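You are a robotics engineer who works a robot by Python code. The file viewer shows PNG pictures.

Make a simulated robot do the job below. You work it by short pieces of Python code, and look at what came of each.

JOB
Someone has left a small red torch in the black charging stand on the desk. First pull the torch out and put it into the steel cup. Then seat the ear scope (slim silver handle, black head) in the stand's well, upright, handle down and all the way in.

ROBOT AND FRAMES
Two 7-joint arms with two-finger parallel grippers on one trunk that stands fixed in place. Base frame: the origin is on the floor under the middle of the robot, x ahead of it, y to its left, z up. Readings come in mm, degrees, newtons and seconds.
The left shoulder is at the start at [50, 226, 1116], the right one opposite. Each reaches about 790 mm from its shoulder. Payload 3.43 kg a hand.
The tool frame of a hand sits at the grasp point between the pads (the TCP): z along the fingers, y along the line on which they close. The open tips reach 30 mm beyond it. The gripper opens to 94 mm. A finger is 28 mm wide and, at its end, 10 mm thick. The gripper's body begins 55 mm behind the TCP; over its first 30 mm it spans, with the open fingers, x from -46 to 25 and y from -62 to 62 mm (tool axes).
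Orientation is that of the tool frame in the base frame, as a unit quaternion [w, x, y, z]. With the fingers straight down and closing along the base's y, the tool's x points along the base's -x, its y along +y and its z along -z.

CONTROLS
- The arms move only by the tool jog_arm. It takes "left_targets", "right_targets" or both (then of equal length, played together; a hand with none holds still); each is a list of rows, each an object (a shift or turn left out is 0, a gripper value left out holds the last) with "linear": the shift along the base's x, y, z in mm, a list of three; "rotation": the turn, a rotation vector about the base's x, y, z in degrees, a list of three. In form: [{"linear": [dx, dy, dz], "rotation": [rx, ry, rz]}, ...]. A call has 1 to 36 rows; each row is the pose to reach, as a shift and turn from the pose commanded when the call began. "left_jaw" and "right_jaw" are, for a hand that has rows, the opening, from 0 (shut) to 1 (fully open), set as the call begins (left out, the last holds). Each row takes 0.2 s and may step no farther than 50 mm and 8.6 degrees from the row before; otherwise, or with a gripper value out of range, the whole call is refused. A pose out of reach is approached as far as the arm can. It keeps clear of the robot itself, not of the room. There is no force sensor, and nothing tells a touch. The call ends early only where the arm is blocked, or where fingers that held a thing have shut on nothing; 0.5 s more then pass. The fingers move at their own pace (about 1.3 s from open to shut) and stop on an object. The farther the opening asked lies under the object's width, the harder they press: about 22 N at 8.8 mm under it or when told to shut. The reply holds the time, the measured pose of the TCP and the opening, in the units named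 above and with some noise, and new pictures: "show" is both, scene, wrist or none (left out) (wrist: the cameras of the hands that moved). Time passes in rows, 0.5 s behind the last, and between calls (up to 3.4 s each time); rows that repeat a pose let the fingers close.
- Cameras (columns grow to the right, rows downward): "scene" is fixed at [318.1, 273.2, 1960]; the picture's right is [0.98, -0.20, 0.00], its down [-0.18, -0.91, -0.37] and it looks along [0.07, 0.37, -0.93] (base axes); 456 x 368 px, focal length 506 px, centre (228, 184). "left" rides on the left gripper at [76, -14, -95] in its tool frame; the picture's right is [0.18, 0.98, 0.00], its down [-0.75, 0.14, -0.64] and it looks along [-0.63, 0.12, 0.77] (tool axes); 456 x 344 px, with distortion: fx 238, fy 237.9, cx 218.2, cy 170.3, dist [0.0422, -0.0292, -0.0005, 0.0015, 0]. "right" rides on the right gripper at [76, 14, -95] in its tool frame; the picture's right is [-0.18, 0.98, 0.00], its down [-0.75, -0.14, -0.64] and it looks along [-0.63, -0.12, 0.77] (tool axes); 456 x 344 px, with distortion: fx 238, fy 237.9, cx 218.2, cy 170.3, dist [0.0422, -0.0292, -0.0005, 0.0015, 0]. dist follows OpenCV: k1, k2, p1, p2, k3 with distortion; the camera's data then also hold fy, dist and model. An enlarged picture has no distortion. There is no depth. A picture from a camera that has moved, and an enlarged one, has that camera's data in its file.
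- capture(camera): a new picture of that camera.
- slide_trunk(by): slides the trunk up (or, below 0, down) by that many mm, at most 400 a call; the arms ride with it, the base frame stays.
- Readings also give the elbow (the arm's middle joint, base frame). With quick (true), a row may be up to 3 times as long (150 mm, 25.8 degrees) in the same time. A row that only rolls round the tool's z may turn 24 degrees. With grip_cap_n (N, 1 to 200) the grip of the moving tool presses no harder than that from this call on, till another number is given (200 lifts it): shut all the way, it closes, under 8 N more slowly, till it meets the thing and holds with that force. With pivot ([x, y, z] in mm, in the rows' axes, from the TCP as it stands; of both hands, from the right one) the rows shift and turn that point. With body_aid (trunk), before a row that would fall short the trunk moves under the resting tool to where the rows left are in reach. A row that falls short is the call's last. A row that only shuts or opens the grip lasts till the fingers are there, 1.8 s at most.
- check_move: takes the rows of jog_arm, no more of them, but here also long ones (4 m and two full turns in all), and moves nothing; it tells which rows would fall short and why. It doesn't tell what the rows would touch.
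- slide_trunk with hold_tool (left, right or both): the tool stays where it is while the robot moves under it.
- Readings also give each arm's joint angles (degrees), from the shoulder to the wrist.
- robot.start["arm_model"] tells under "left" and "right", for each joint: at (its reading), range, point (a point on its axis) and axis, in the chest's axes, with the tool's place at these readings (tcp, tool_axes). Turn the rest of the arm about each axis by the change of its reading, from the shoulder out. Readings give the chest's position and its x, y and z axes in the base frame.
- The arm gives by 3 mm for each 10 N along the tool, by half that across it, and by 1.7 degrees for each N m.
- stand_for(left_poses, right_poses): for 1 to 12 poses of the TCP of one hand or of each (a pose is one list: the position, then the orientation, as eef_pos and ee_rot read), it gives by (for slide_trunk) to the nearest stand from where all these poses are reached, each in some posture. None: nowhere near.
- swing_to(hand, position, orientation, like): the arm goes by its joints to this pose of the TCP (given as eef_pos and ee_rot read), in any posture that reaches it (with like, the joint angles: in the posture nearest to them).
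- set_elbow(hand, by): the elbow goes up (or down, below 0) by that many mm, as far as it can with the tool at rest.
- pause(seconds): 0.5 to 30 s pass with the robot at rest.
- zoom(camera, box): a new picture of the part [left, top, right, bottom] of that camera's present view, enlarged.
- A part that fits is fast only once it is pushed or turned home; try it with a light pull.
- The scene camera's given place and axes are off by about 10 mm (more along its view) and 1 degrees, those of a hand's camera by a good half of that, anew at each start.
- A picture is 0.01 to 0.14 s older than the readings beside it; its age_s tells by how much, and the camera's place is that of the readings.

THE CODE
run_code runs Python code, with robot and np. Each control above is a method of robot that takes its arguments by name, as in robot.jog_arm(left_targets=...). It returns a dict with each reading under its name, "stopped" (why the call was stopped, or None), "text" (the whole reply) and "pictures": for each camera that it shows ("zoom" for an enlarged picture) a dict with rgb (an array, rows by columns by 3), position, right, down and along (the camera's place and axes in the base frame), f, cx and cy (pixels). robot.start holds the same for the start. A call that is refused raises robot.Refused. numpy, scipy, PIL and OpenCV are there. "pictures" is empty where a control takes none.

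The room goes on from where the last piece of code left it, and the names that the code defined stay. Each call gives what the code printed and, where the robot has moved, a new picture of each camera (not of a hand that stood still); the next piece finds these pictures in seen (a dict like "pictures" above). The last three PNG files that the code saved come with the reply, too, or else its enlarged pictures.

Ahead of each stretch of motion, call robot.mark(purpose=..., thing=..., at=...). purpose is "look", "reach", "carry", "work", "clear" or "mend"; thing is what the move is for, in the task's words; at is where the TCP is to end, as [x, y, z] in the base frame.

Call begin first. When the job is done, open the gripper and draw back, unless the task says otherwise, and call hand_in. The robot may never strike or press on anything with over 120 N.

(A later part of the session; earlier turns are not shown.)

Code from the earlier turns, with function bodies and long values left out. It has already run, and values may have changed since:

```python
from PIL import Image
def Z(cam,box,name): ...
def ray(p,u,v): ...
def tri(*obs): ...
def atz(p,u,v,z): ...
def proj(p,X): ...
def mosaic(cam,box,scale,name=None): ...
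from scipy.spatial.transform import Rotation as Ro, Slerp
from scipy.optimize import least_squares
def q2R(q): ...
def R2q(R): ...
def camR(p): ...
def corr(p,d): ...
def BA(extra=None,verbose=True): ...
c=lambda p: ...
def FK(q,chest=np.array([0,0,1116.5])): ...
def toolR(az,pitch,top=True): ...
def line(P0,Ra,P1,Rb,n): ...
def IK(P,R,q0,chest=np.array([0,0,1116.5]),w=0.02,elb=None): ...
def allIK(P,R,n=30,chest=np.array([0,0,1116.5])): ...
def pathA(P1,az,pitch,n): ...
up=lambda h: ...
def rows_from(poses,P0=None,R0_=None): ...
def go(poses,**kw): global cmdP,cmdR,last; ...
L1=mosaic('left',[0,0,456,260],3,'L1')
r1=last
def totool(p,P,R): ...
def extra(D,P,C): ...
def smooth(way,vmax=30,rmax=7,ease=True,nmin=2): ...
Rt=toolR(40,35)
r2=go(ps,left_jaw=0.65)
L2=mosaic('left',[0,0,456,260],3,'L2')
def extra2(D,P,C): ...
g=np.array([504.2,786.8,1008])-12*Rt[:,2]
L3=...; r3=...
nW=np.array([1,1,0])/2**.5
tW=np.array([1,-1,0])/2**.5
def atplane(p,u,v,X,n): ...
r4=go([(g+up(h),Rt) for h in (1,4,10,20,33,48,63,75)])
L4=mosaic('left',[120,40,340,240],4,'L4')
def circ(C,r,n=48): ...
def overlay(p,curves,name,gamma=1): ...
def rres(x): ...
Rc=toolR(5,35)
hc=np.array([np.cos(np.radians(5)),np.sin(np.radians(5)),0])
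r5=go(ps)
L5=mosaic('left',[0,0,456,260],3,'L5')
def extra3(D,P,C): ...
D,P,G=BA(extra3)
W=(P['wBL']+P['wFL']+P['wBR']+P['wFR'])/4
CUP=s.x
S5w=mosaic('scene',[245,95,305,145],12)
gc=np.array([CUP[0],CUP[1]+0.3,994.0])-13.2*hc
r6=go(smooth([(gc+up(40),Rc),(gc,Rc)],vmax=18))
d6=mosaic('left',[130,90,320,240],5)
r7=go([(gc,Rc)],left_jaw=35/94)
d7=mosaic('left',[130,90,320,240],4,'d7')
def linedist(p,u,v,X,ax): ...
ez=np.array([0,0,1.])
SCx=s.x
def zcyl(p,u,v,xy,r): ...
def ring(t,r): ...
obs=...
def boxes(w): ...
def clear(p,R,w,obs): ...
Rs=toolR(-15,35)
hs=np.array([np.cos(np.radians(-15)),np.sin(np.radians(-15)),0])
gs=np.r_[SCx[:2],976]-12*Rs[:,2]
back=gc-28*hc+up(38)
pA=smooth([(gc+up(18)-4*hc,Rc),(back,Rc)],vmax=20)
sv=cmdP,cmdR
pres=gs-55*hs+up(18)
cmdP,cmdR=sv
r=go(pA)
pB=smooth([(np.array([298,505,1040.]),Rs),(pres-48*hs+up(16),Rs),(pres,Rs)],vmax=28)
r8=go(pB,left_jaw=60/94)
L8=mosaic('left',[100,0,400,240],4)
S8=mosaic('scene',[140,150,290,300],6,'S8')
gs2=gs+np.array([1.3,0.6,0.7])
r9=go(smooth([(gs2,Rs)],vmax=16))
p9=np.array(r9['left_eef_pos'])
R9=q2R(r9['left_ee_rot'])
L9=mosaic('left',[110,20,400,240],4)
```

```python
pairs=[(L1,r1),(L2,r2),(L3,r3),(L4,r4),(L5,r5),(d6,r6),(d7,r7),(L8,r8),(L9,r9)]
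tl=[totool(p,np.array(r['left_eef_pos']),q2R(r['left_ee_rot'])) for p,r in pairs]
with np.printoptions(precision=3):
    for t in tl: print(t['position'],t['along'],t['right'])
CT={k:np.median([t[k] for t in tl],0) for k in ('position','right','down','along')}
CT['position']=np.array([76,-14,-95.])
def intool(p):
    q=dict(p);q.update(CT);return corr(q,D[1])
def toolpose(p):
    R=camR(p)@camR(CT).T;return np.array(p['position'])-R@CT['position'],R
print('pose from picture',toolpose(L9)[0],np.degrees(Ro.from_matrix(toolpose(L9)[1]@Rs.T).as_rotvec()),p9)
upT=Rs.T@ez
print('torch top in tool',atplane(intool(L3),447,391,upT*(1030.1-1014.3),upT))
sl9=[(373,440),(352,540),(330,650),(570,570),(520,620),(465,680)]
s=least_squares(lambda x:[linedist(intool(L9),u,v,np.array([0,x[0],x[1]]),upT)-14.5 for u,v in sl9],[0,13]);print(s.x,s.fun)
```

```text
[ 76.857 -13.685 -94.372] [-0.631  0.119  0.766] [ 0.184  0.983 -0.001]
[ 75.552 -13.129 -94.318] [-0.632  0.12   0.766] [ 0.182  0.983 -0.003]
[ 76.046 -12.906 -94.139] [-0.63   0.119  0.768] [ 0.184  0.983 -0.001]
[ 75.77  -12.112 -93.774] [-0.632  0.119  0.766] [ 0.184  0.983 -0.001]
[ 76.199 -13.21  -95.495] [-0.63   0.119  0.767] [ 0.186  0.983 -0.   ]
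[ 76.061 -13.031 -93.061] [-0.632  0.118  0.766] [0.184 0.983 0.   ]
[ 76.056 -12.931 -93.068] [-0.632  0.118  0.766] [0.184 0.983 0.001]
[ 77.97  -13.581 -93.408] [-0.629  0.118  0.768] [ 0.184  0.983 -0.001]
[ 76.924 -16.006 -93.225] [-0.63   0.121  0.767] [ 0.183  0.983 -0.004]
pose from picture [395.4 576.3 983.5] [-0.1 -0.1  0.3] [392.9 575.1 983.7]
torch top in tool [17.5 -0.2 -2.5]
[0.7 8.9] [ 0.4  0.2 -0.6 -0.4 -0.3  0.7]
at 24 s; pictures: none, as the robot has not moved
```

```python
f9=mosaic('left',[175,120,275,220],8);f9['cam']=1
r10=go([(gs2,Rs)],left_jaw=0.0)
f10=mosaic('left',[175,120,275,220],8);f10['cam']=1
Image.fromarray(np.hstack([f9['rgb'],f10['rgb']])).save('f9_10.png')
print(toolpose(f10)[0])
```

```text
time_s: 25.1
left_eef_pos: [392.8, 574.9, 983.8]
left_ee_rot: [0.059, 0.88, -0.114, 0.458]
left_width: 32.8
left_joint angles: [87.3, 109.7, -92.5, 94.4, -50.5, 40.8, -49.9]
left_elbow: [-32.7, 516.4, 1119.3]
right_eef_pos: [343.7, 41.9, 1285.3]
right_ee_rot: [0.0, -0.001, 1.0, 0.0]
right_width: 93.8
right_joint angles: [136.8, -0.4, -83.0, 60.6, -48.8, 115.2, -106.4]
right_elbow: [257.5, -203.9, 1341.2]
left joints allow a turn about the tool's z of: [130.0, -300.0]
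trunk travel left (down, up): [-143.0, 123.0]
chest position: [-0.1, 0.2, 1116.3]
chest axes: [[1.0, 0.0, 0.0], [0.0, 1.0, 0.0], [0.0, 0.0, 1.0]]
err [-1.7 -0.3  0.2] [0.  0.  0.3]
[395.5 576.1 983.7]
at 25 s; pictures: scene, left, f9_10.png
```

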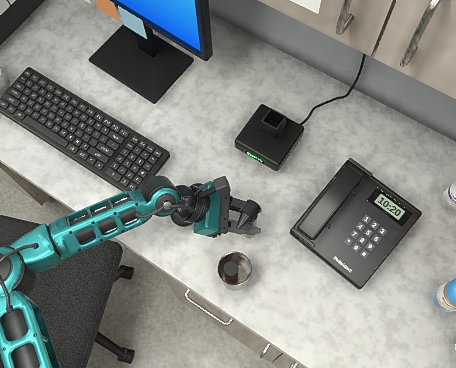

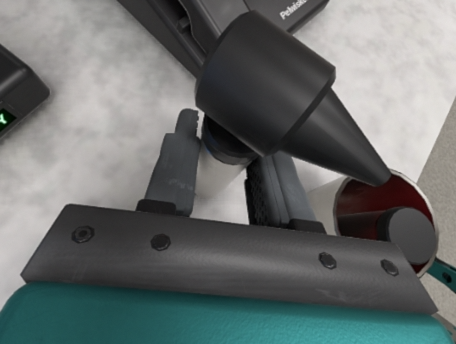

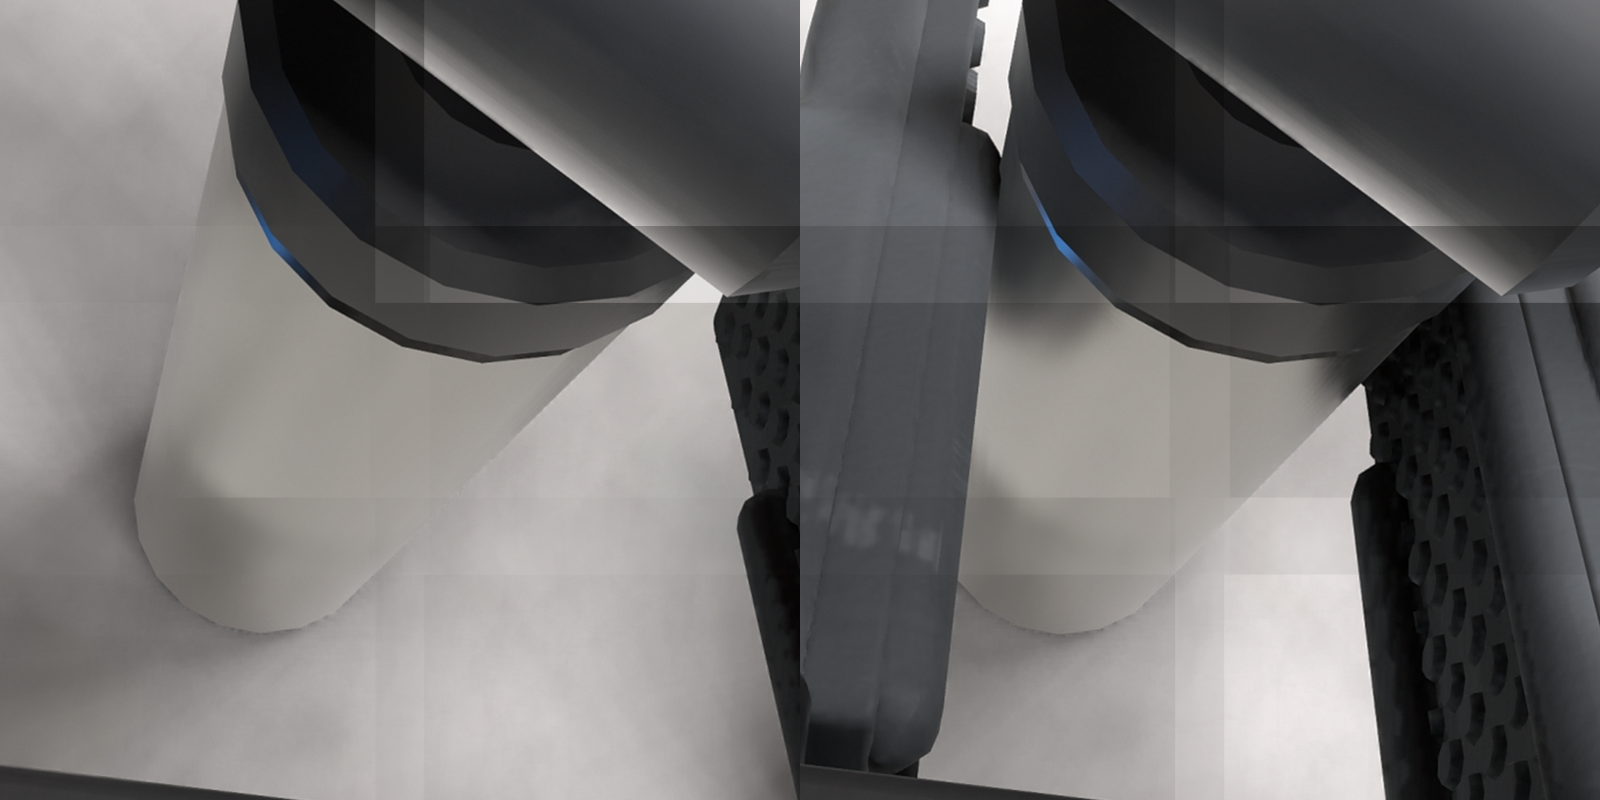

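```python
p10=np.array(r10['left_eef_pos']);R10=q2R(r10['left_ee_rot'])
upT=R10.T@ez;fwT=np.cross(upT,[0,1,0]);fwT*=np.sign(fwT[2]);fwT/=np.linalg.norm(fwT);yT=np.array([0,1.,0])
def lev(X): return np.array([X@fwT,X@yT,X@upT])
for zb in (890,892):
    h=zb+1-p10[2]
    B=np.array([lev(atplane(intool(f9),u,v,upT*h,upT)) for u,v in [(134,500),(137,535),(155,578),(189,608),(225,626),(262,633),(300,629),(335,614)]])
    def fr(x):
        X=x[0]*fwT+x[1]*yT
        return list(np.linalg.norm(B[:,:2]-x[:2],axis=1)-x[2])+[linedist(intool(f9),u,v,X,upT)-x[2] for u,v in [(222,90),(180,290),(134,500),(385,565),(460,490),(545,405),(625,327)]]
    s=least_squares(fr,[10,0,14.5]);print(zb,s.x,s.fun)
# well seen in the levelled tool frame when the torch was held
for nm,p,r,uv in (('L3',L3,r3,[(499,626),(481,603),(305,596)]),('L4',L4,r4,[(420,671),(405,657),(300,654)])):
    e=np.array(r['left_eef_pos'])
    print(nm,[lev(atplane(intool(p),u,v,upT*(W[2]-e[2]),upT)) for u,v in uv], lev(q2R(r['left_ee_rot']).T@(P['wFR']-e)),lev(q2R(r['left_ee_rot']).T@(W-e)))
print('inner',[np.array([(atz(c(S5w),u,v,W[2])-W)@nW,(atz(c(S5w),u,v,W[2])-W)@tW]) for u,v in ((323,175),(470,256),(372,396),(226,313))])
```

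```text
890 [ 8.1  0.5 14.5] [-0.   0.   0.2 -0.2 -0.1 -0.   0.1  0.3  0.2 -0.  -0.2  0.  -0.1 -0.1
 -0.1]
892 [ 7.7  0.3 14.4] [-0.   0.   0.2 -0.2 -0.1 -0.   0.1  0.3  0.2 -0.  -0.2  0.  -0.1 -0.1
 -0.1]
L3 [array([-10.6,  20.2, -31.2]), array([ -7.2,  16.9, -31.2]), array([-10. , -11.7, -31.2])] [ -9.3  21.2 -30.8] [  8.8  -0.8 -31.2]
L4 [array([ -10.3,   21. , -106.8]), array([  -7.4,   17. , -106.8]), array([  -9.9,   -7.9, -106.8])] [ -10.7   21.6 -106.4] [   7.4   -0.5 -106.8]
inner [array([ 17.7, -15.4]), array([17.8, 16. ]), array([-16.5,  16. ]), array([-16.3, -15.1])]
at 25 s; pictures: none, as the robot has not moved
```

```python
hov=np.array([495.8,781.5,1086.])
ps=smooth([(gs2+up(110),Rt),(np.array([420,640,1135.]),Rt),(hov+[-8,-16,50],Rt),(hov,Rt)],vmax=34,rmax=6)
ps=[(gs2+up(4),Rs)]+ps
ob2={k:obs[k] for k in ('cup','torch')}
for p,R in ps:
    foot=p+R@(8*fwT-93.7*upT)
    print(p,foot,'to well',np.linalg.norm((foot-W)[:2]).round(),clear(p,R,32,ob2))
ck=robot.check_move(left_targets=rows_from(ps+[(hov-up(65),Rt)]));print(ck['text'])
assert 'every row' in ck['text']
robot.mark(purpose='carry',thing="ear scope into the stand's well",at=[495.8,781.5,1028.0])
r11=go(ps)
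f11=mosaic('left',[175,120,275,230],8);f11['cam']=1
def sq(h,z): return [np.r_[W[:2],z]+h*(a*nW+b*tW) for a,b in ((1,1),(1,-1),(-1,-1),(-1,1),(1,1))]
overlay(f11,[],'f11',0.7)
S11=mosaic('scene',[210,55,320,180],7,'S11');S11['cam']=0
print(toolpose(f11)[0])
```

```text
[394.5 575.2 987.6] [402.2 573.1 893.9] to well 236.0 {'cup': (29.4, 'body'), 'torch': (37.6, 'body')}
[394.6 575.6 996.7] [402.4 573.7 903. ] to well 235.0 {'cup': (31.0, 'body'), 'torch': (38.6, 'body')}
[ 395.4  577.6 1015.5] [403.4 576.2 921.8] to well 232.0 {'cup': (41.0, 'body'), 'torch': (43.2, 'body')}
[ 397.8  583.  1038.4] [405.7 582.2 944.7] to well 226.0 {'cup': (60.1, 'body'), 'torch': (54.9, 'body')}
[ 402.7  594.2 1062.8] [410.7 594.  969.1] to well 213.0 {'cup': (83.5, 'body'), 'torch': (75.6, 'body')}
[ 410.9  612.3 1085.2] [418.9 612.9 991.5] to well 192.0 {'cup': (106.9, 'body'), 'torch': (99.7, 'body')}
[ 422.2  636.2 1102.3] [ 430.1  637.5 1008.6] to well 165.0 {'cup': (128.6, 'body'), 'torch': (124.3, 'body')}
[ 435.4  663.3 1113.4] [ 443.1  665.4 1019.7] to well 135.0 {'cup': (149.2, 'body'), 'torch': (148.8, 'body')}
[ 449.2  691.1 1118.9] [ 456.7  693.9 1025.2] to well 103.0 {'cup': (169.4, 'body'), 'torch': (172.8, 'body')}
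[ 462.8  717.8 1119.5] [ 470.   721.3 1025.8] to well 73.0 {'cup': (188.9, 'body'), 'torch': (191.1, 'wrist')}
[ 475.2  741.9 1115.7] [ 482.1  745.9 1022. ] to well 45.0 {'cup': (199.4, 'wrist'), 'torch': (200.6, 'wrist')}
[ 485.5  761.7 1108. ] [ 492.1  766.2 1014.3] to well 23.0 {'cup': (203.8, 'wrist'), 'torch': (207.1, 'wrist')}
[ 492.6  775.3 1097. ] [ 499.   780.2 1003.3] to well 7.0 {'cup': (203.9, 'wrist'), 'torch': (207.0, 'wrist')}
[ 495.8  781.5 1086. ] [502.  786.6 992.3] to well 1.0 {'cup': (199.0, 'wrist'), 'torch': (201.6, 'wrist')}
every row is in reach
time_s: 28.5
left_eef_pos: [497.6, 780.3, 1084.3]
left_ee_rot: [-0.159, 0.834, 0.304, 0.433]
left_width: 32.8
left_joint angles: [81.6, 74.1, -54.6, 45.8, -119.3, 53.1, 9.1]
left_elbow: [145.0, 511.7, 1114.7]
right_eef_pos: [343.8, 42.0, 1285.3]
right_ee_rot: [0.0, -0.001, 1.0, 0.0]
right_width: 93.8
right_joint angles: [136.9, -0.3, -83.5, 61.0, -48.4, 114.8, -106.5]
right_elbow: [257.5, -205.5, 1339.4]
left joints allow a turn about the tool's z of: [180.0, -160.0]
trunk travel left (down, up): [-143.0, 123.0]
chest position: [-0.6, 0.2, 1117.3]
chest axes: [[1.0, 0.0, -0.0001], [0.0, 1.0, -0.0002], [0.0001, 0.0002, 1.0]]
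err [ 1.8 -1.2 -1.7] [0.  0.1 0.1]
[ 498.4  780.8 1084.7]
at 28 s; pictures: scene, left, f11.png, S11.png
```

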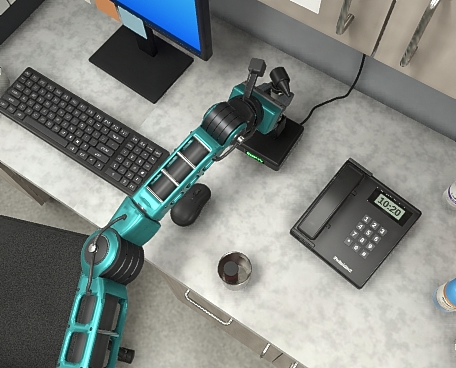

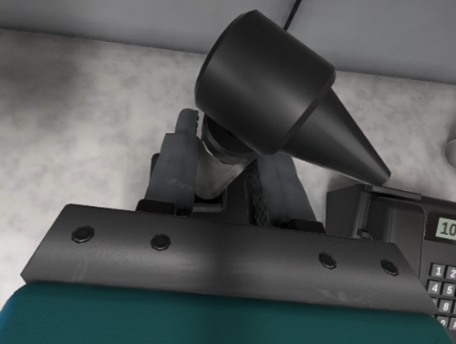

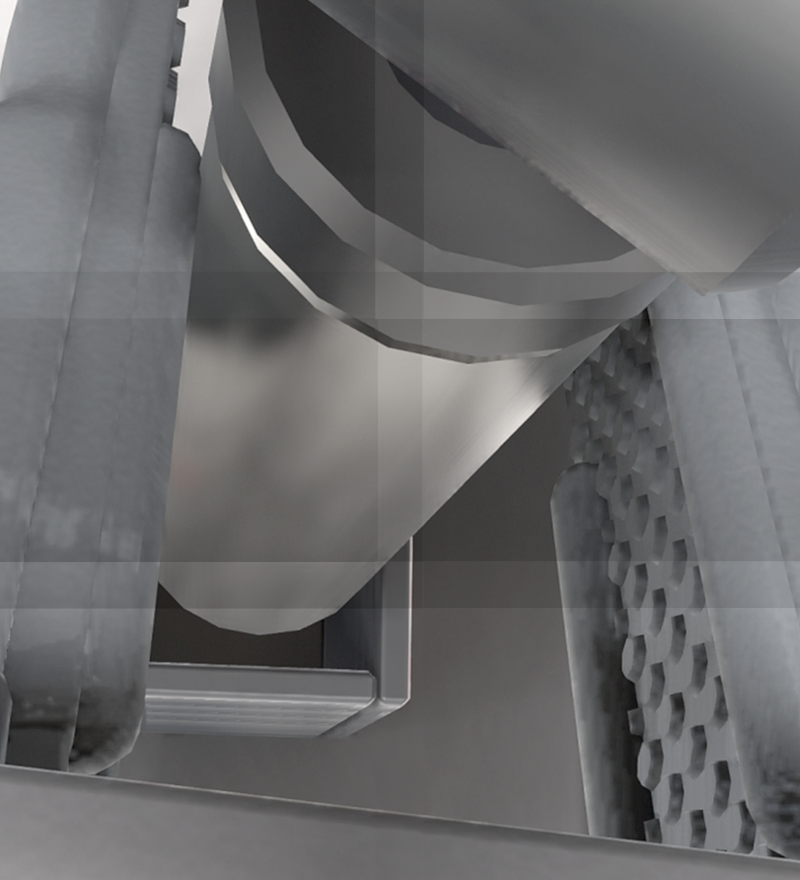

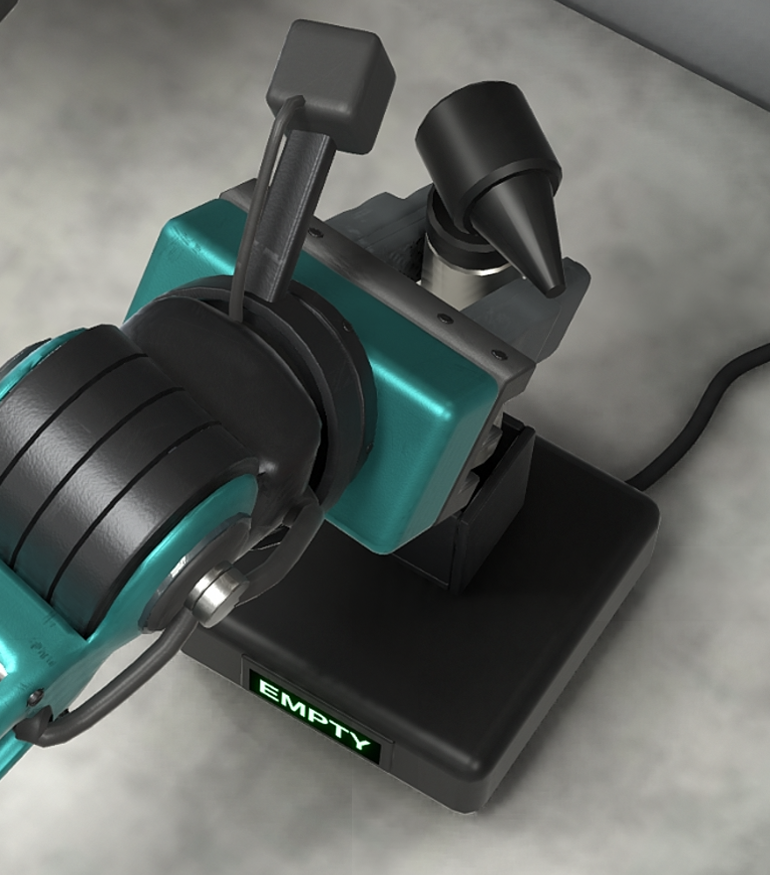

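```python
def gaps(p,r,inner,outer,front2,right2):
    e=np.array(r['left_eef_pos']);R=q2R(r['left_ee_rot']);u=R.T@ez
    f=lambda uv:e+R@atplane(intool(p),*uv,u*(W[2]-e[2]),u)
    foot=e+R@(8.0*fwT+0.4*yT-93.7*upT)
    o=[f(x)-foot for x in (inner,outer,front2,right2)]
    print('foot',foot)
    for n,x in zip(('inner FR','outer FR','front inner','right inner'),o): print(n,round(x@nW,1),round(x@tW,1))
gaps(f11,r11,(378,671),(410,700),(150,662),(381,575))
```

```text
foot [503.8 785.2 990.6]
inner FR -17.1 15.2
outer FR -20.3 19.1
front inner -17.2 -11.4
right inner -5.7 15.3
at 28 s; pictures: none, as the robot has not moved
```

```python
xy=hov+np.array([-0.95,0.6,0])
r12=go([(xy-up(h),Rt) for h in (1,4,8,12,17,22)])
f12=mosaic('left',[175,120,275,230],8);f12['cam']=1
overlay(f12,[],'f12',0.7)
S12=mosaic('scene',[210,55,320,180],7,'S12');S12['cam']=0
print(toolpose(f12)[0])
```

```text
time_s: 30.2
left_eef_pos: [493.5, 781.9, 1062.9]
left_ee_rot: [-0.158, 0.834, 0.303, 0.433]
left_width: 32.8
left_joint angles: [77.0, 75.8, -55.3, 47.6, -117.0, 49.7, 11.0]
left_elbow: [139.1, 515.9, 1107.3]
right_eef_pos: [343.9, 42.2, 1285.2]
right_ee_rot: [0.0, -0.001, 1.0, 0.0]
right_width: 93.8
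right_joint angles: [136.9, -0.3, -83.5, 61.0, -48.4, 114.8, -106.5]
right_elbow: [257.5, -205.5, 1339.4]
left joints allow a turn about the tool's z of: [180.0, -160.0]
trunk travel left (down, up): [-143.0, 123.0]
chest position: [-0.5, 0.3, 1117.3]
chest axes: [[1.0, 0.0, -0.0002], [0.0, 1.0, -0.0003], [0.0002, 0.0003, 1.0]]
err [-1.4 -0.2 -1.1] [-0.   0.1 -0. ]
[ 496.   782.1 1063.8]
at 30 s; pictures: scene, left, f12.png, S12.png
```

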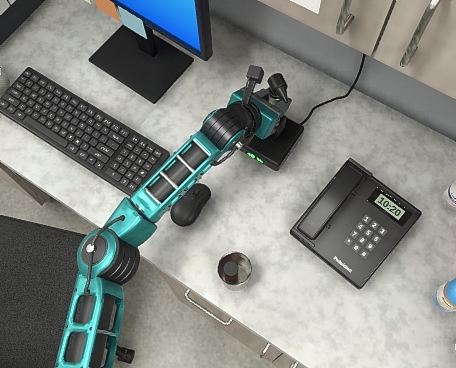

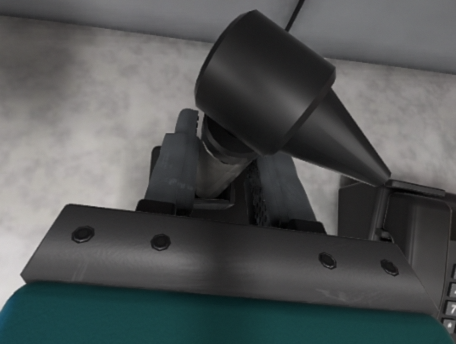

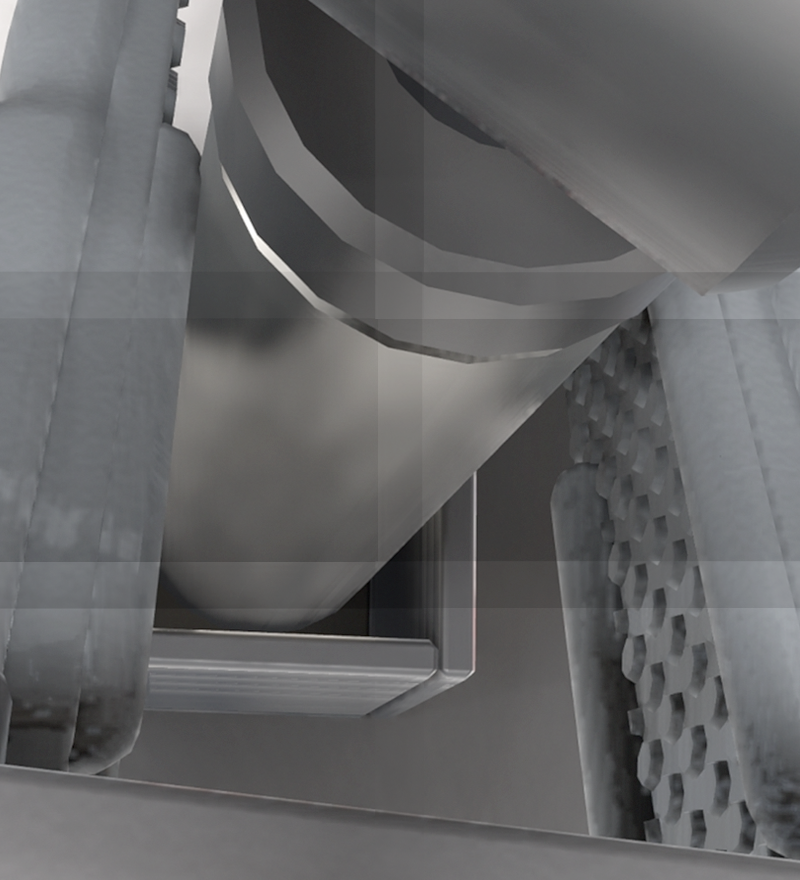

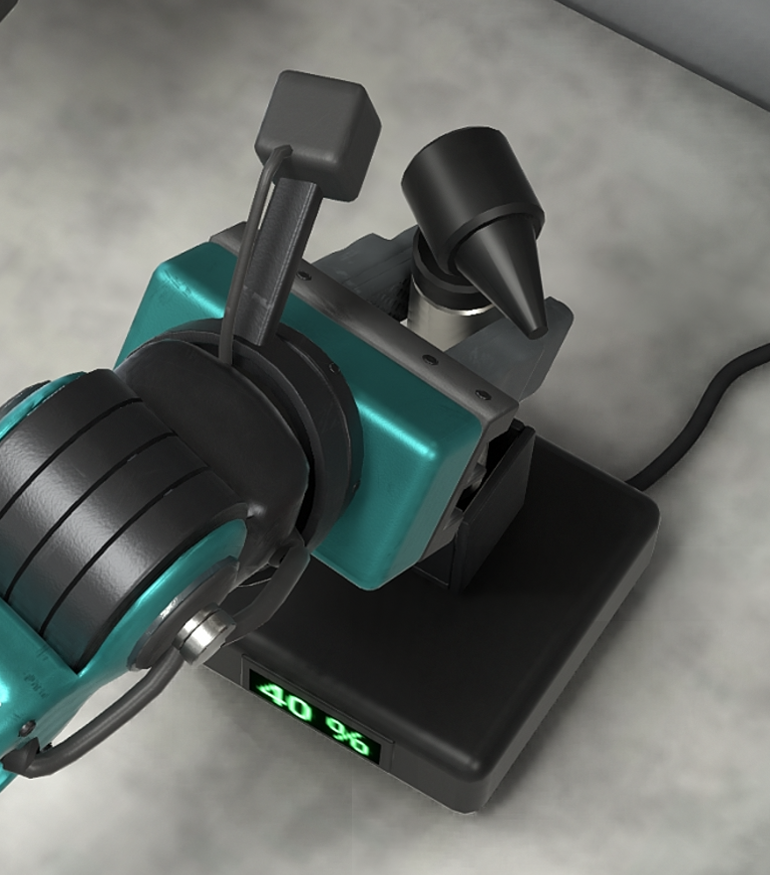

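```python
gaps(f12,r12,(440,640),(475,674),(155,628),(442,530))
xy2=xy+np.array([1.2,-0.1,0])
tz=[1060,1053,1045,1038,1033,1029.5,1027]
robot.mark(purpose='work',thing="ear scope all the way into the stand's well",at=[float(xy2[0]),float(xy2[1]),1027.0])
r13=go([(np.r_[xy2[:2],z],Rt) for z in tz])
f13=mosaic('left',[175,120,275,230],8);f13['cam']=1
overlay(f13,[],'f13',0.7)
S13=mosaic('scene',[210,55,320,180],7,'S13');S13['cam']=0
print(toolpose(f13)[0])
```

```text
foot [499.7 786.7 969.2]
inner FR -16.1 18.2
outer FR -19.6 22.0
front inner -16.2 -12.1
right inner -4.2 18.3
time_s: 32.0
left_eef_pos: [496.3, 781.7, 1032.7]
left_ee_rot: [-0.159, 0.832, 0.302, 0.438]
left_width: 32.8
left_joint angles: [71.1, 76.7, -56.3, 48.6, -114.9, 44.0, 13.7]
left_elbow: [134.0, 516.8, 1098.8]
right_eef_pos: [344.2, 39.9, 1285.4]
right_ee_rot: [0.0, -0.001, 1.0, 0.001]
right_width: 93.8
right_joint angles: [136.9, -0.3, -83.5, 61.0, -48.4, 114.7, -106.4]
right_elbow: [257.5, -205.5, 1339.4]
left joints allow a turn about the tool's z of: [180.0, -160.0]
trunk travel left (down, up): [-143.0, 123.0]
chest position: [-1.5, -1.0, 1117.5]
chest axes: [[1.0, 0.0, 0.0006], [0.0, 1.0, 0.001], [-0.0006, -0.001, 1.0]]
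err [ 0.2 -0.3  5.7] [ 0.3 -0.4 -0.1]
[ 496.4  781.  1032.4]
at 32 s; pictures: scene, left, f13.png, S13.png
```

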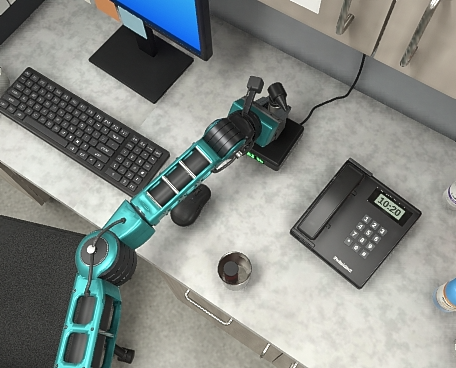

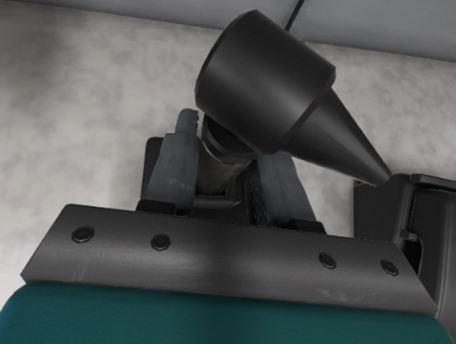

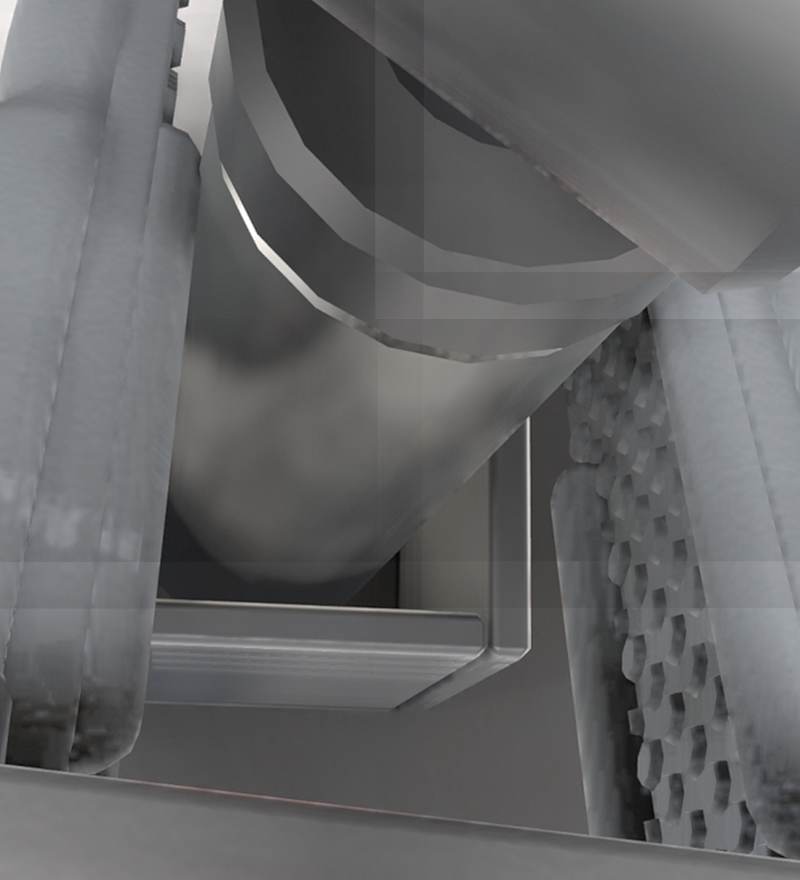

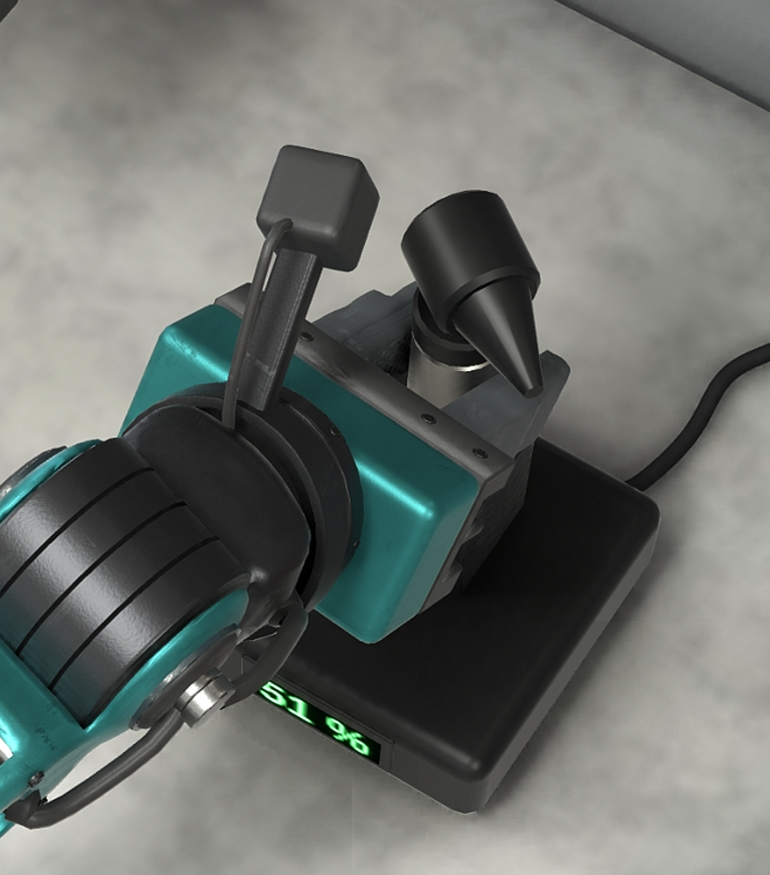

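```python
topc=atz(c(S5w),323,175,W[2])
print('floor from scene',atplane(c(S5w),310,296,topc,nW),atplane(c(S5w),395,343,topc,nW))
e=np.array(r13['left_eef_pos']);R=q2R(r13['left_ee_rot']);u=R.T@ez
gaps(f13,r13,(487,614),(531,651),(158,600),(491,480))
rw=atplane(intool(f13),491,480,u*(W[2]-e[2]),u)
print('floor from hand',e+R@atplane(intool(f13),399,585,rw,R.T@tW))
```

```text
floor from scene [504.7 809.3 938.3] [518.  796.  938.5]
foot [503.4 787.1 939.1]
inner FR -18.3 16.3
outer FR -21.5 20.4
front inner -18.3 -13.5
right inner -5.7 16.7
floor from hand [509.8 769.9 936.1]
at 32 s; pictures: none, as the robot has not moved
```

```python
ht=np.array([np.cos(np.radians(40)),np.sin(np.radians(40)),0])
rel=np.r_[xy2[:2],1032.0]
end=rel-135*ht+up(75)
robot.mark(purpose='clear',thing='ear scope',at=[float(a) for a in end])
r14=go([(np.r_[xy2[:2],1031.0],Rt),(rel,Rt)],left_jaw=60/94)
assert r14['stopped'] is None and r14['left_width']>42
ps=smooth([(rel-70*ht+up(15),Rt),(end,Rt)],vmax=28)
assert 'every row' in robot.check_move(left_targets=rows_from(ps))['text']
r15=go(ps)
L15=mosaic('left',[110,0,340,170],4);L15['cam']=1
overlay(L15,[],'L15',0.8)
S15=mosaic('scene',[225,70,320,180],7,'S15');S15['cam']=0
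S15a=mosaic('scene',[0,0,456,368],2.5,'S15a')
```

```text
time_s: 32.9
left_eef_pos: [498.0, 782.4, 1032.8]
left_ee_rot: [-0.159, 0.834, 0.302, 0.434]
left_width: 59.8
left_joint angles: [71.8, 76.3, -56.2, 48.0, -115.0, 44.9, 13.1]
left_elbow: [136.7, 515.3, 1098.5]
right_eef_pos: [344.3, 42.5, 1286.8]
right_ee_rot: [0.0, -0.001, 1.0, 0.0]
right_width: 93.8
right_joint angles: [136.9, -0.3, -83.5, 60.9, -48.4, 114.8, -106.5]
right_elbow: [257.5, -205.5, 1339.4]
left joints allow a turn about the tool's z of: [180.0, -160.0]
trunk travel left (down, up): [-143.0, 123.0]
chest position: [0.4, 0.5, 1117.3]
chest axes: [[1.0, 0.0, -0.0001], [0.0, 1.0, -0.0001], [0.0001, 0.0001, 1.0]]
err [1.9 0.4 0.8] [ 0.2  0.1 -0.1]
time_s: 35.0
left_eef_pos: [391.7, 694.7, 1107.4]
left_ee_rot: [-0.159, 0.833, 0.303, 0.434]
left_width: 59.8
left_joint angles: [70.9, 104.8, -57.8, 92.3, -113.8, 56.0, 35.3]
left_elbow: [-2.2, 524.0, 1145.5]
right_eef_pos: [344.3, 42.5, 1286.7]
right_ee_rot: [0.0, -0.001, 1.0, 0.0]
right_width: 93.8
right_joint angles: [137.0, -0.4, -83.5, 60.6, -48.4, 114.9, -106.6]
right_elbow: [257.5, -205.5, 1339.4]
left joints allow a turn about the tool's z of: [210.0, -140.0]
trunk travel left (down, up): [-143.0, 123.0]
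chest position: [-0.6, 1.3, 1115.8]
chest axes: [[1.0, 0.0, -0.0001], [0.0, 1.0, 0.0], [0.0001, 0.0, 1.0]]
err [-0.9 -0.5  0.4] [0.1 0.  0. ]
at 35 s; pictures: scene, left, L15.png, S15.png, S15a.png
```

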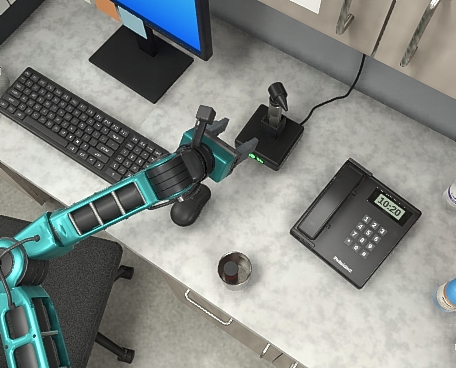

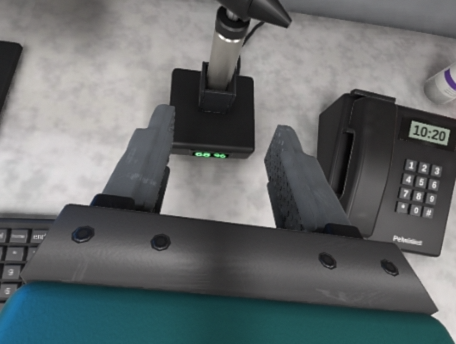

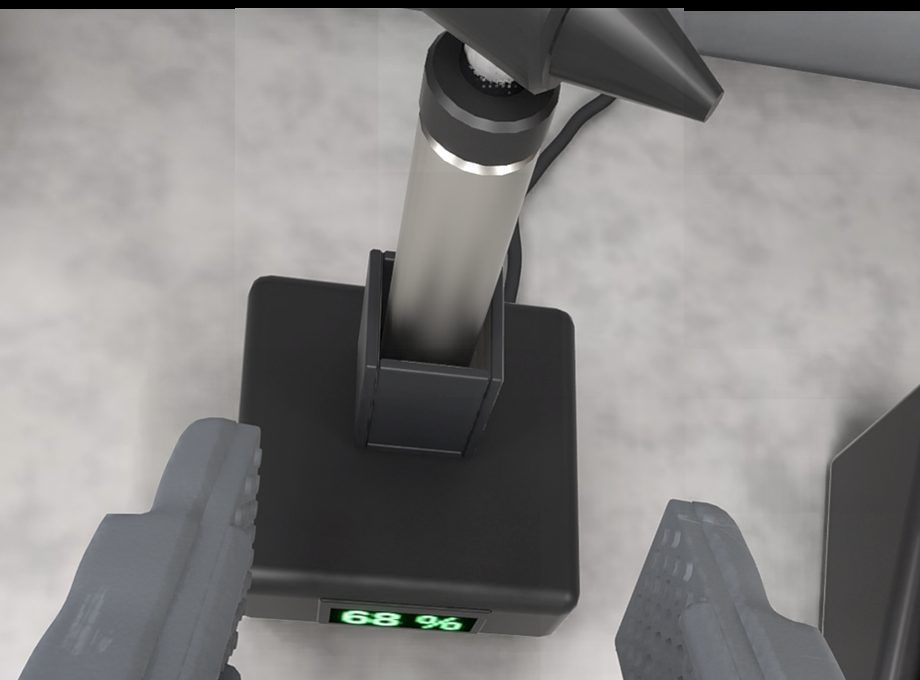

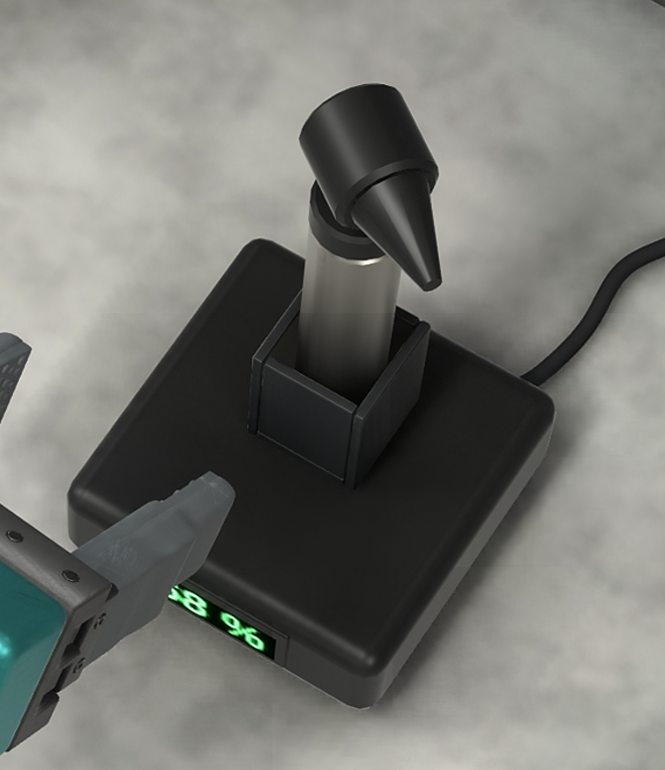

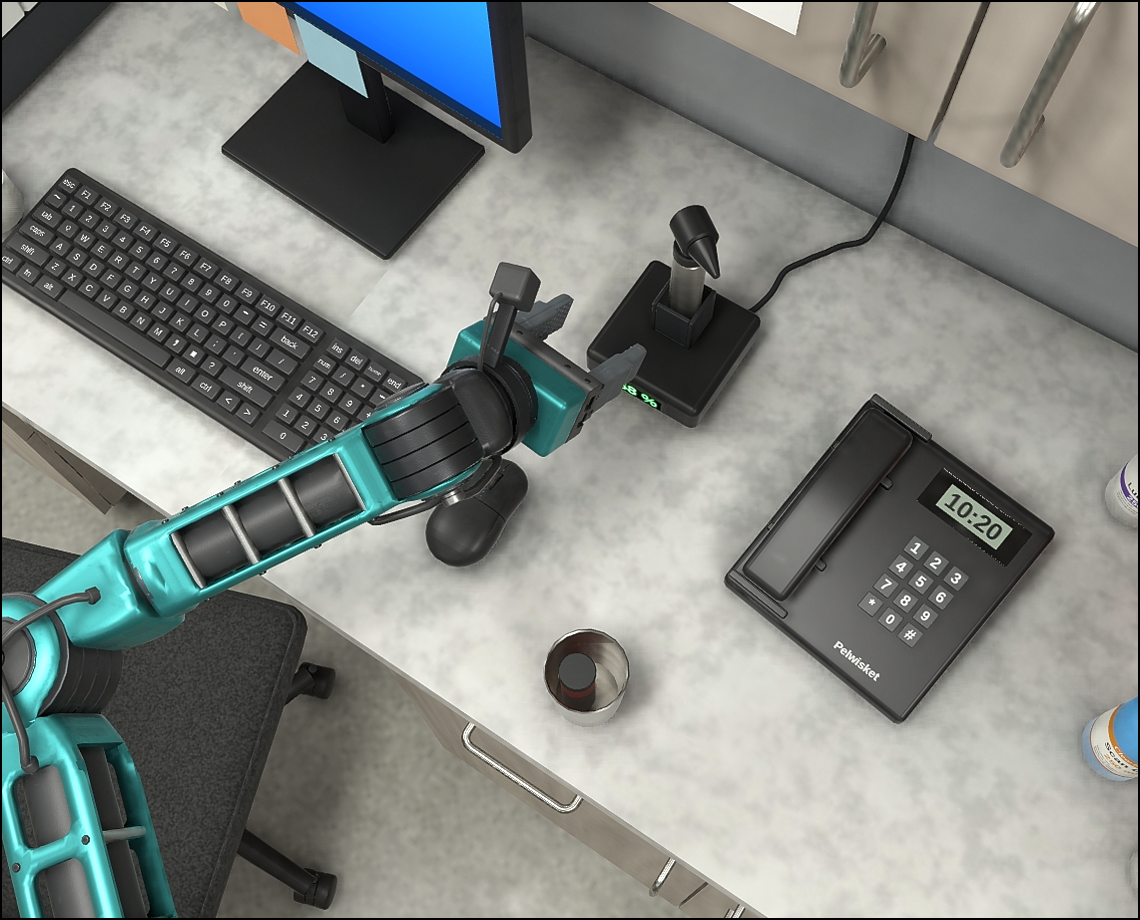

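```python
sil=[(L15,[(417,135),(396,255),(383,350),(535,170),(507,258),(470,362)]),(S15,[(306,245),(299,355),(398,290),(388,365)])]
def fr(x):
    a=np.array([x[2],x[3],1.]);a/=np.linalg.norm(a)
    return [linedist(c(p),u,v,np.array([x[0],x[1],983]),a)-14.5 for p,uv in sil for u,v in uv]
s=least_squares(fr,[503,786,0,0]);print(s.x[:2],'tilt deg',np.degrees(np.hypot(*s.x[2:])),s.fun)
tip=tri((c(L15),715,106),(c(S15),432,286));print('cone tip',tip,'foot z',tip[0][2]-(P['cone'][2]-890.6))
```

```text
[504.9 787.3] tilt deg 1.3280136549468469 [ 0.   0.3 -0.5 -0.   0.3 -0.4 -0.1 -0.4 -0.1 -0.4]
cone tip (array([ 512. ,  741.8, 1087.6]), [0.1, 0.1]) foot z 939.0367957411034
at 35 s; pictures: none, as the robot has not moved
```

Request:
hand_in()

```text
Handed in.
```

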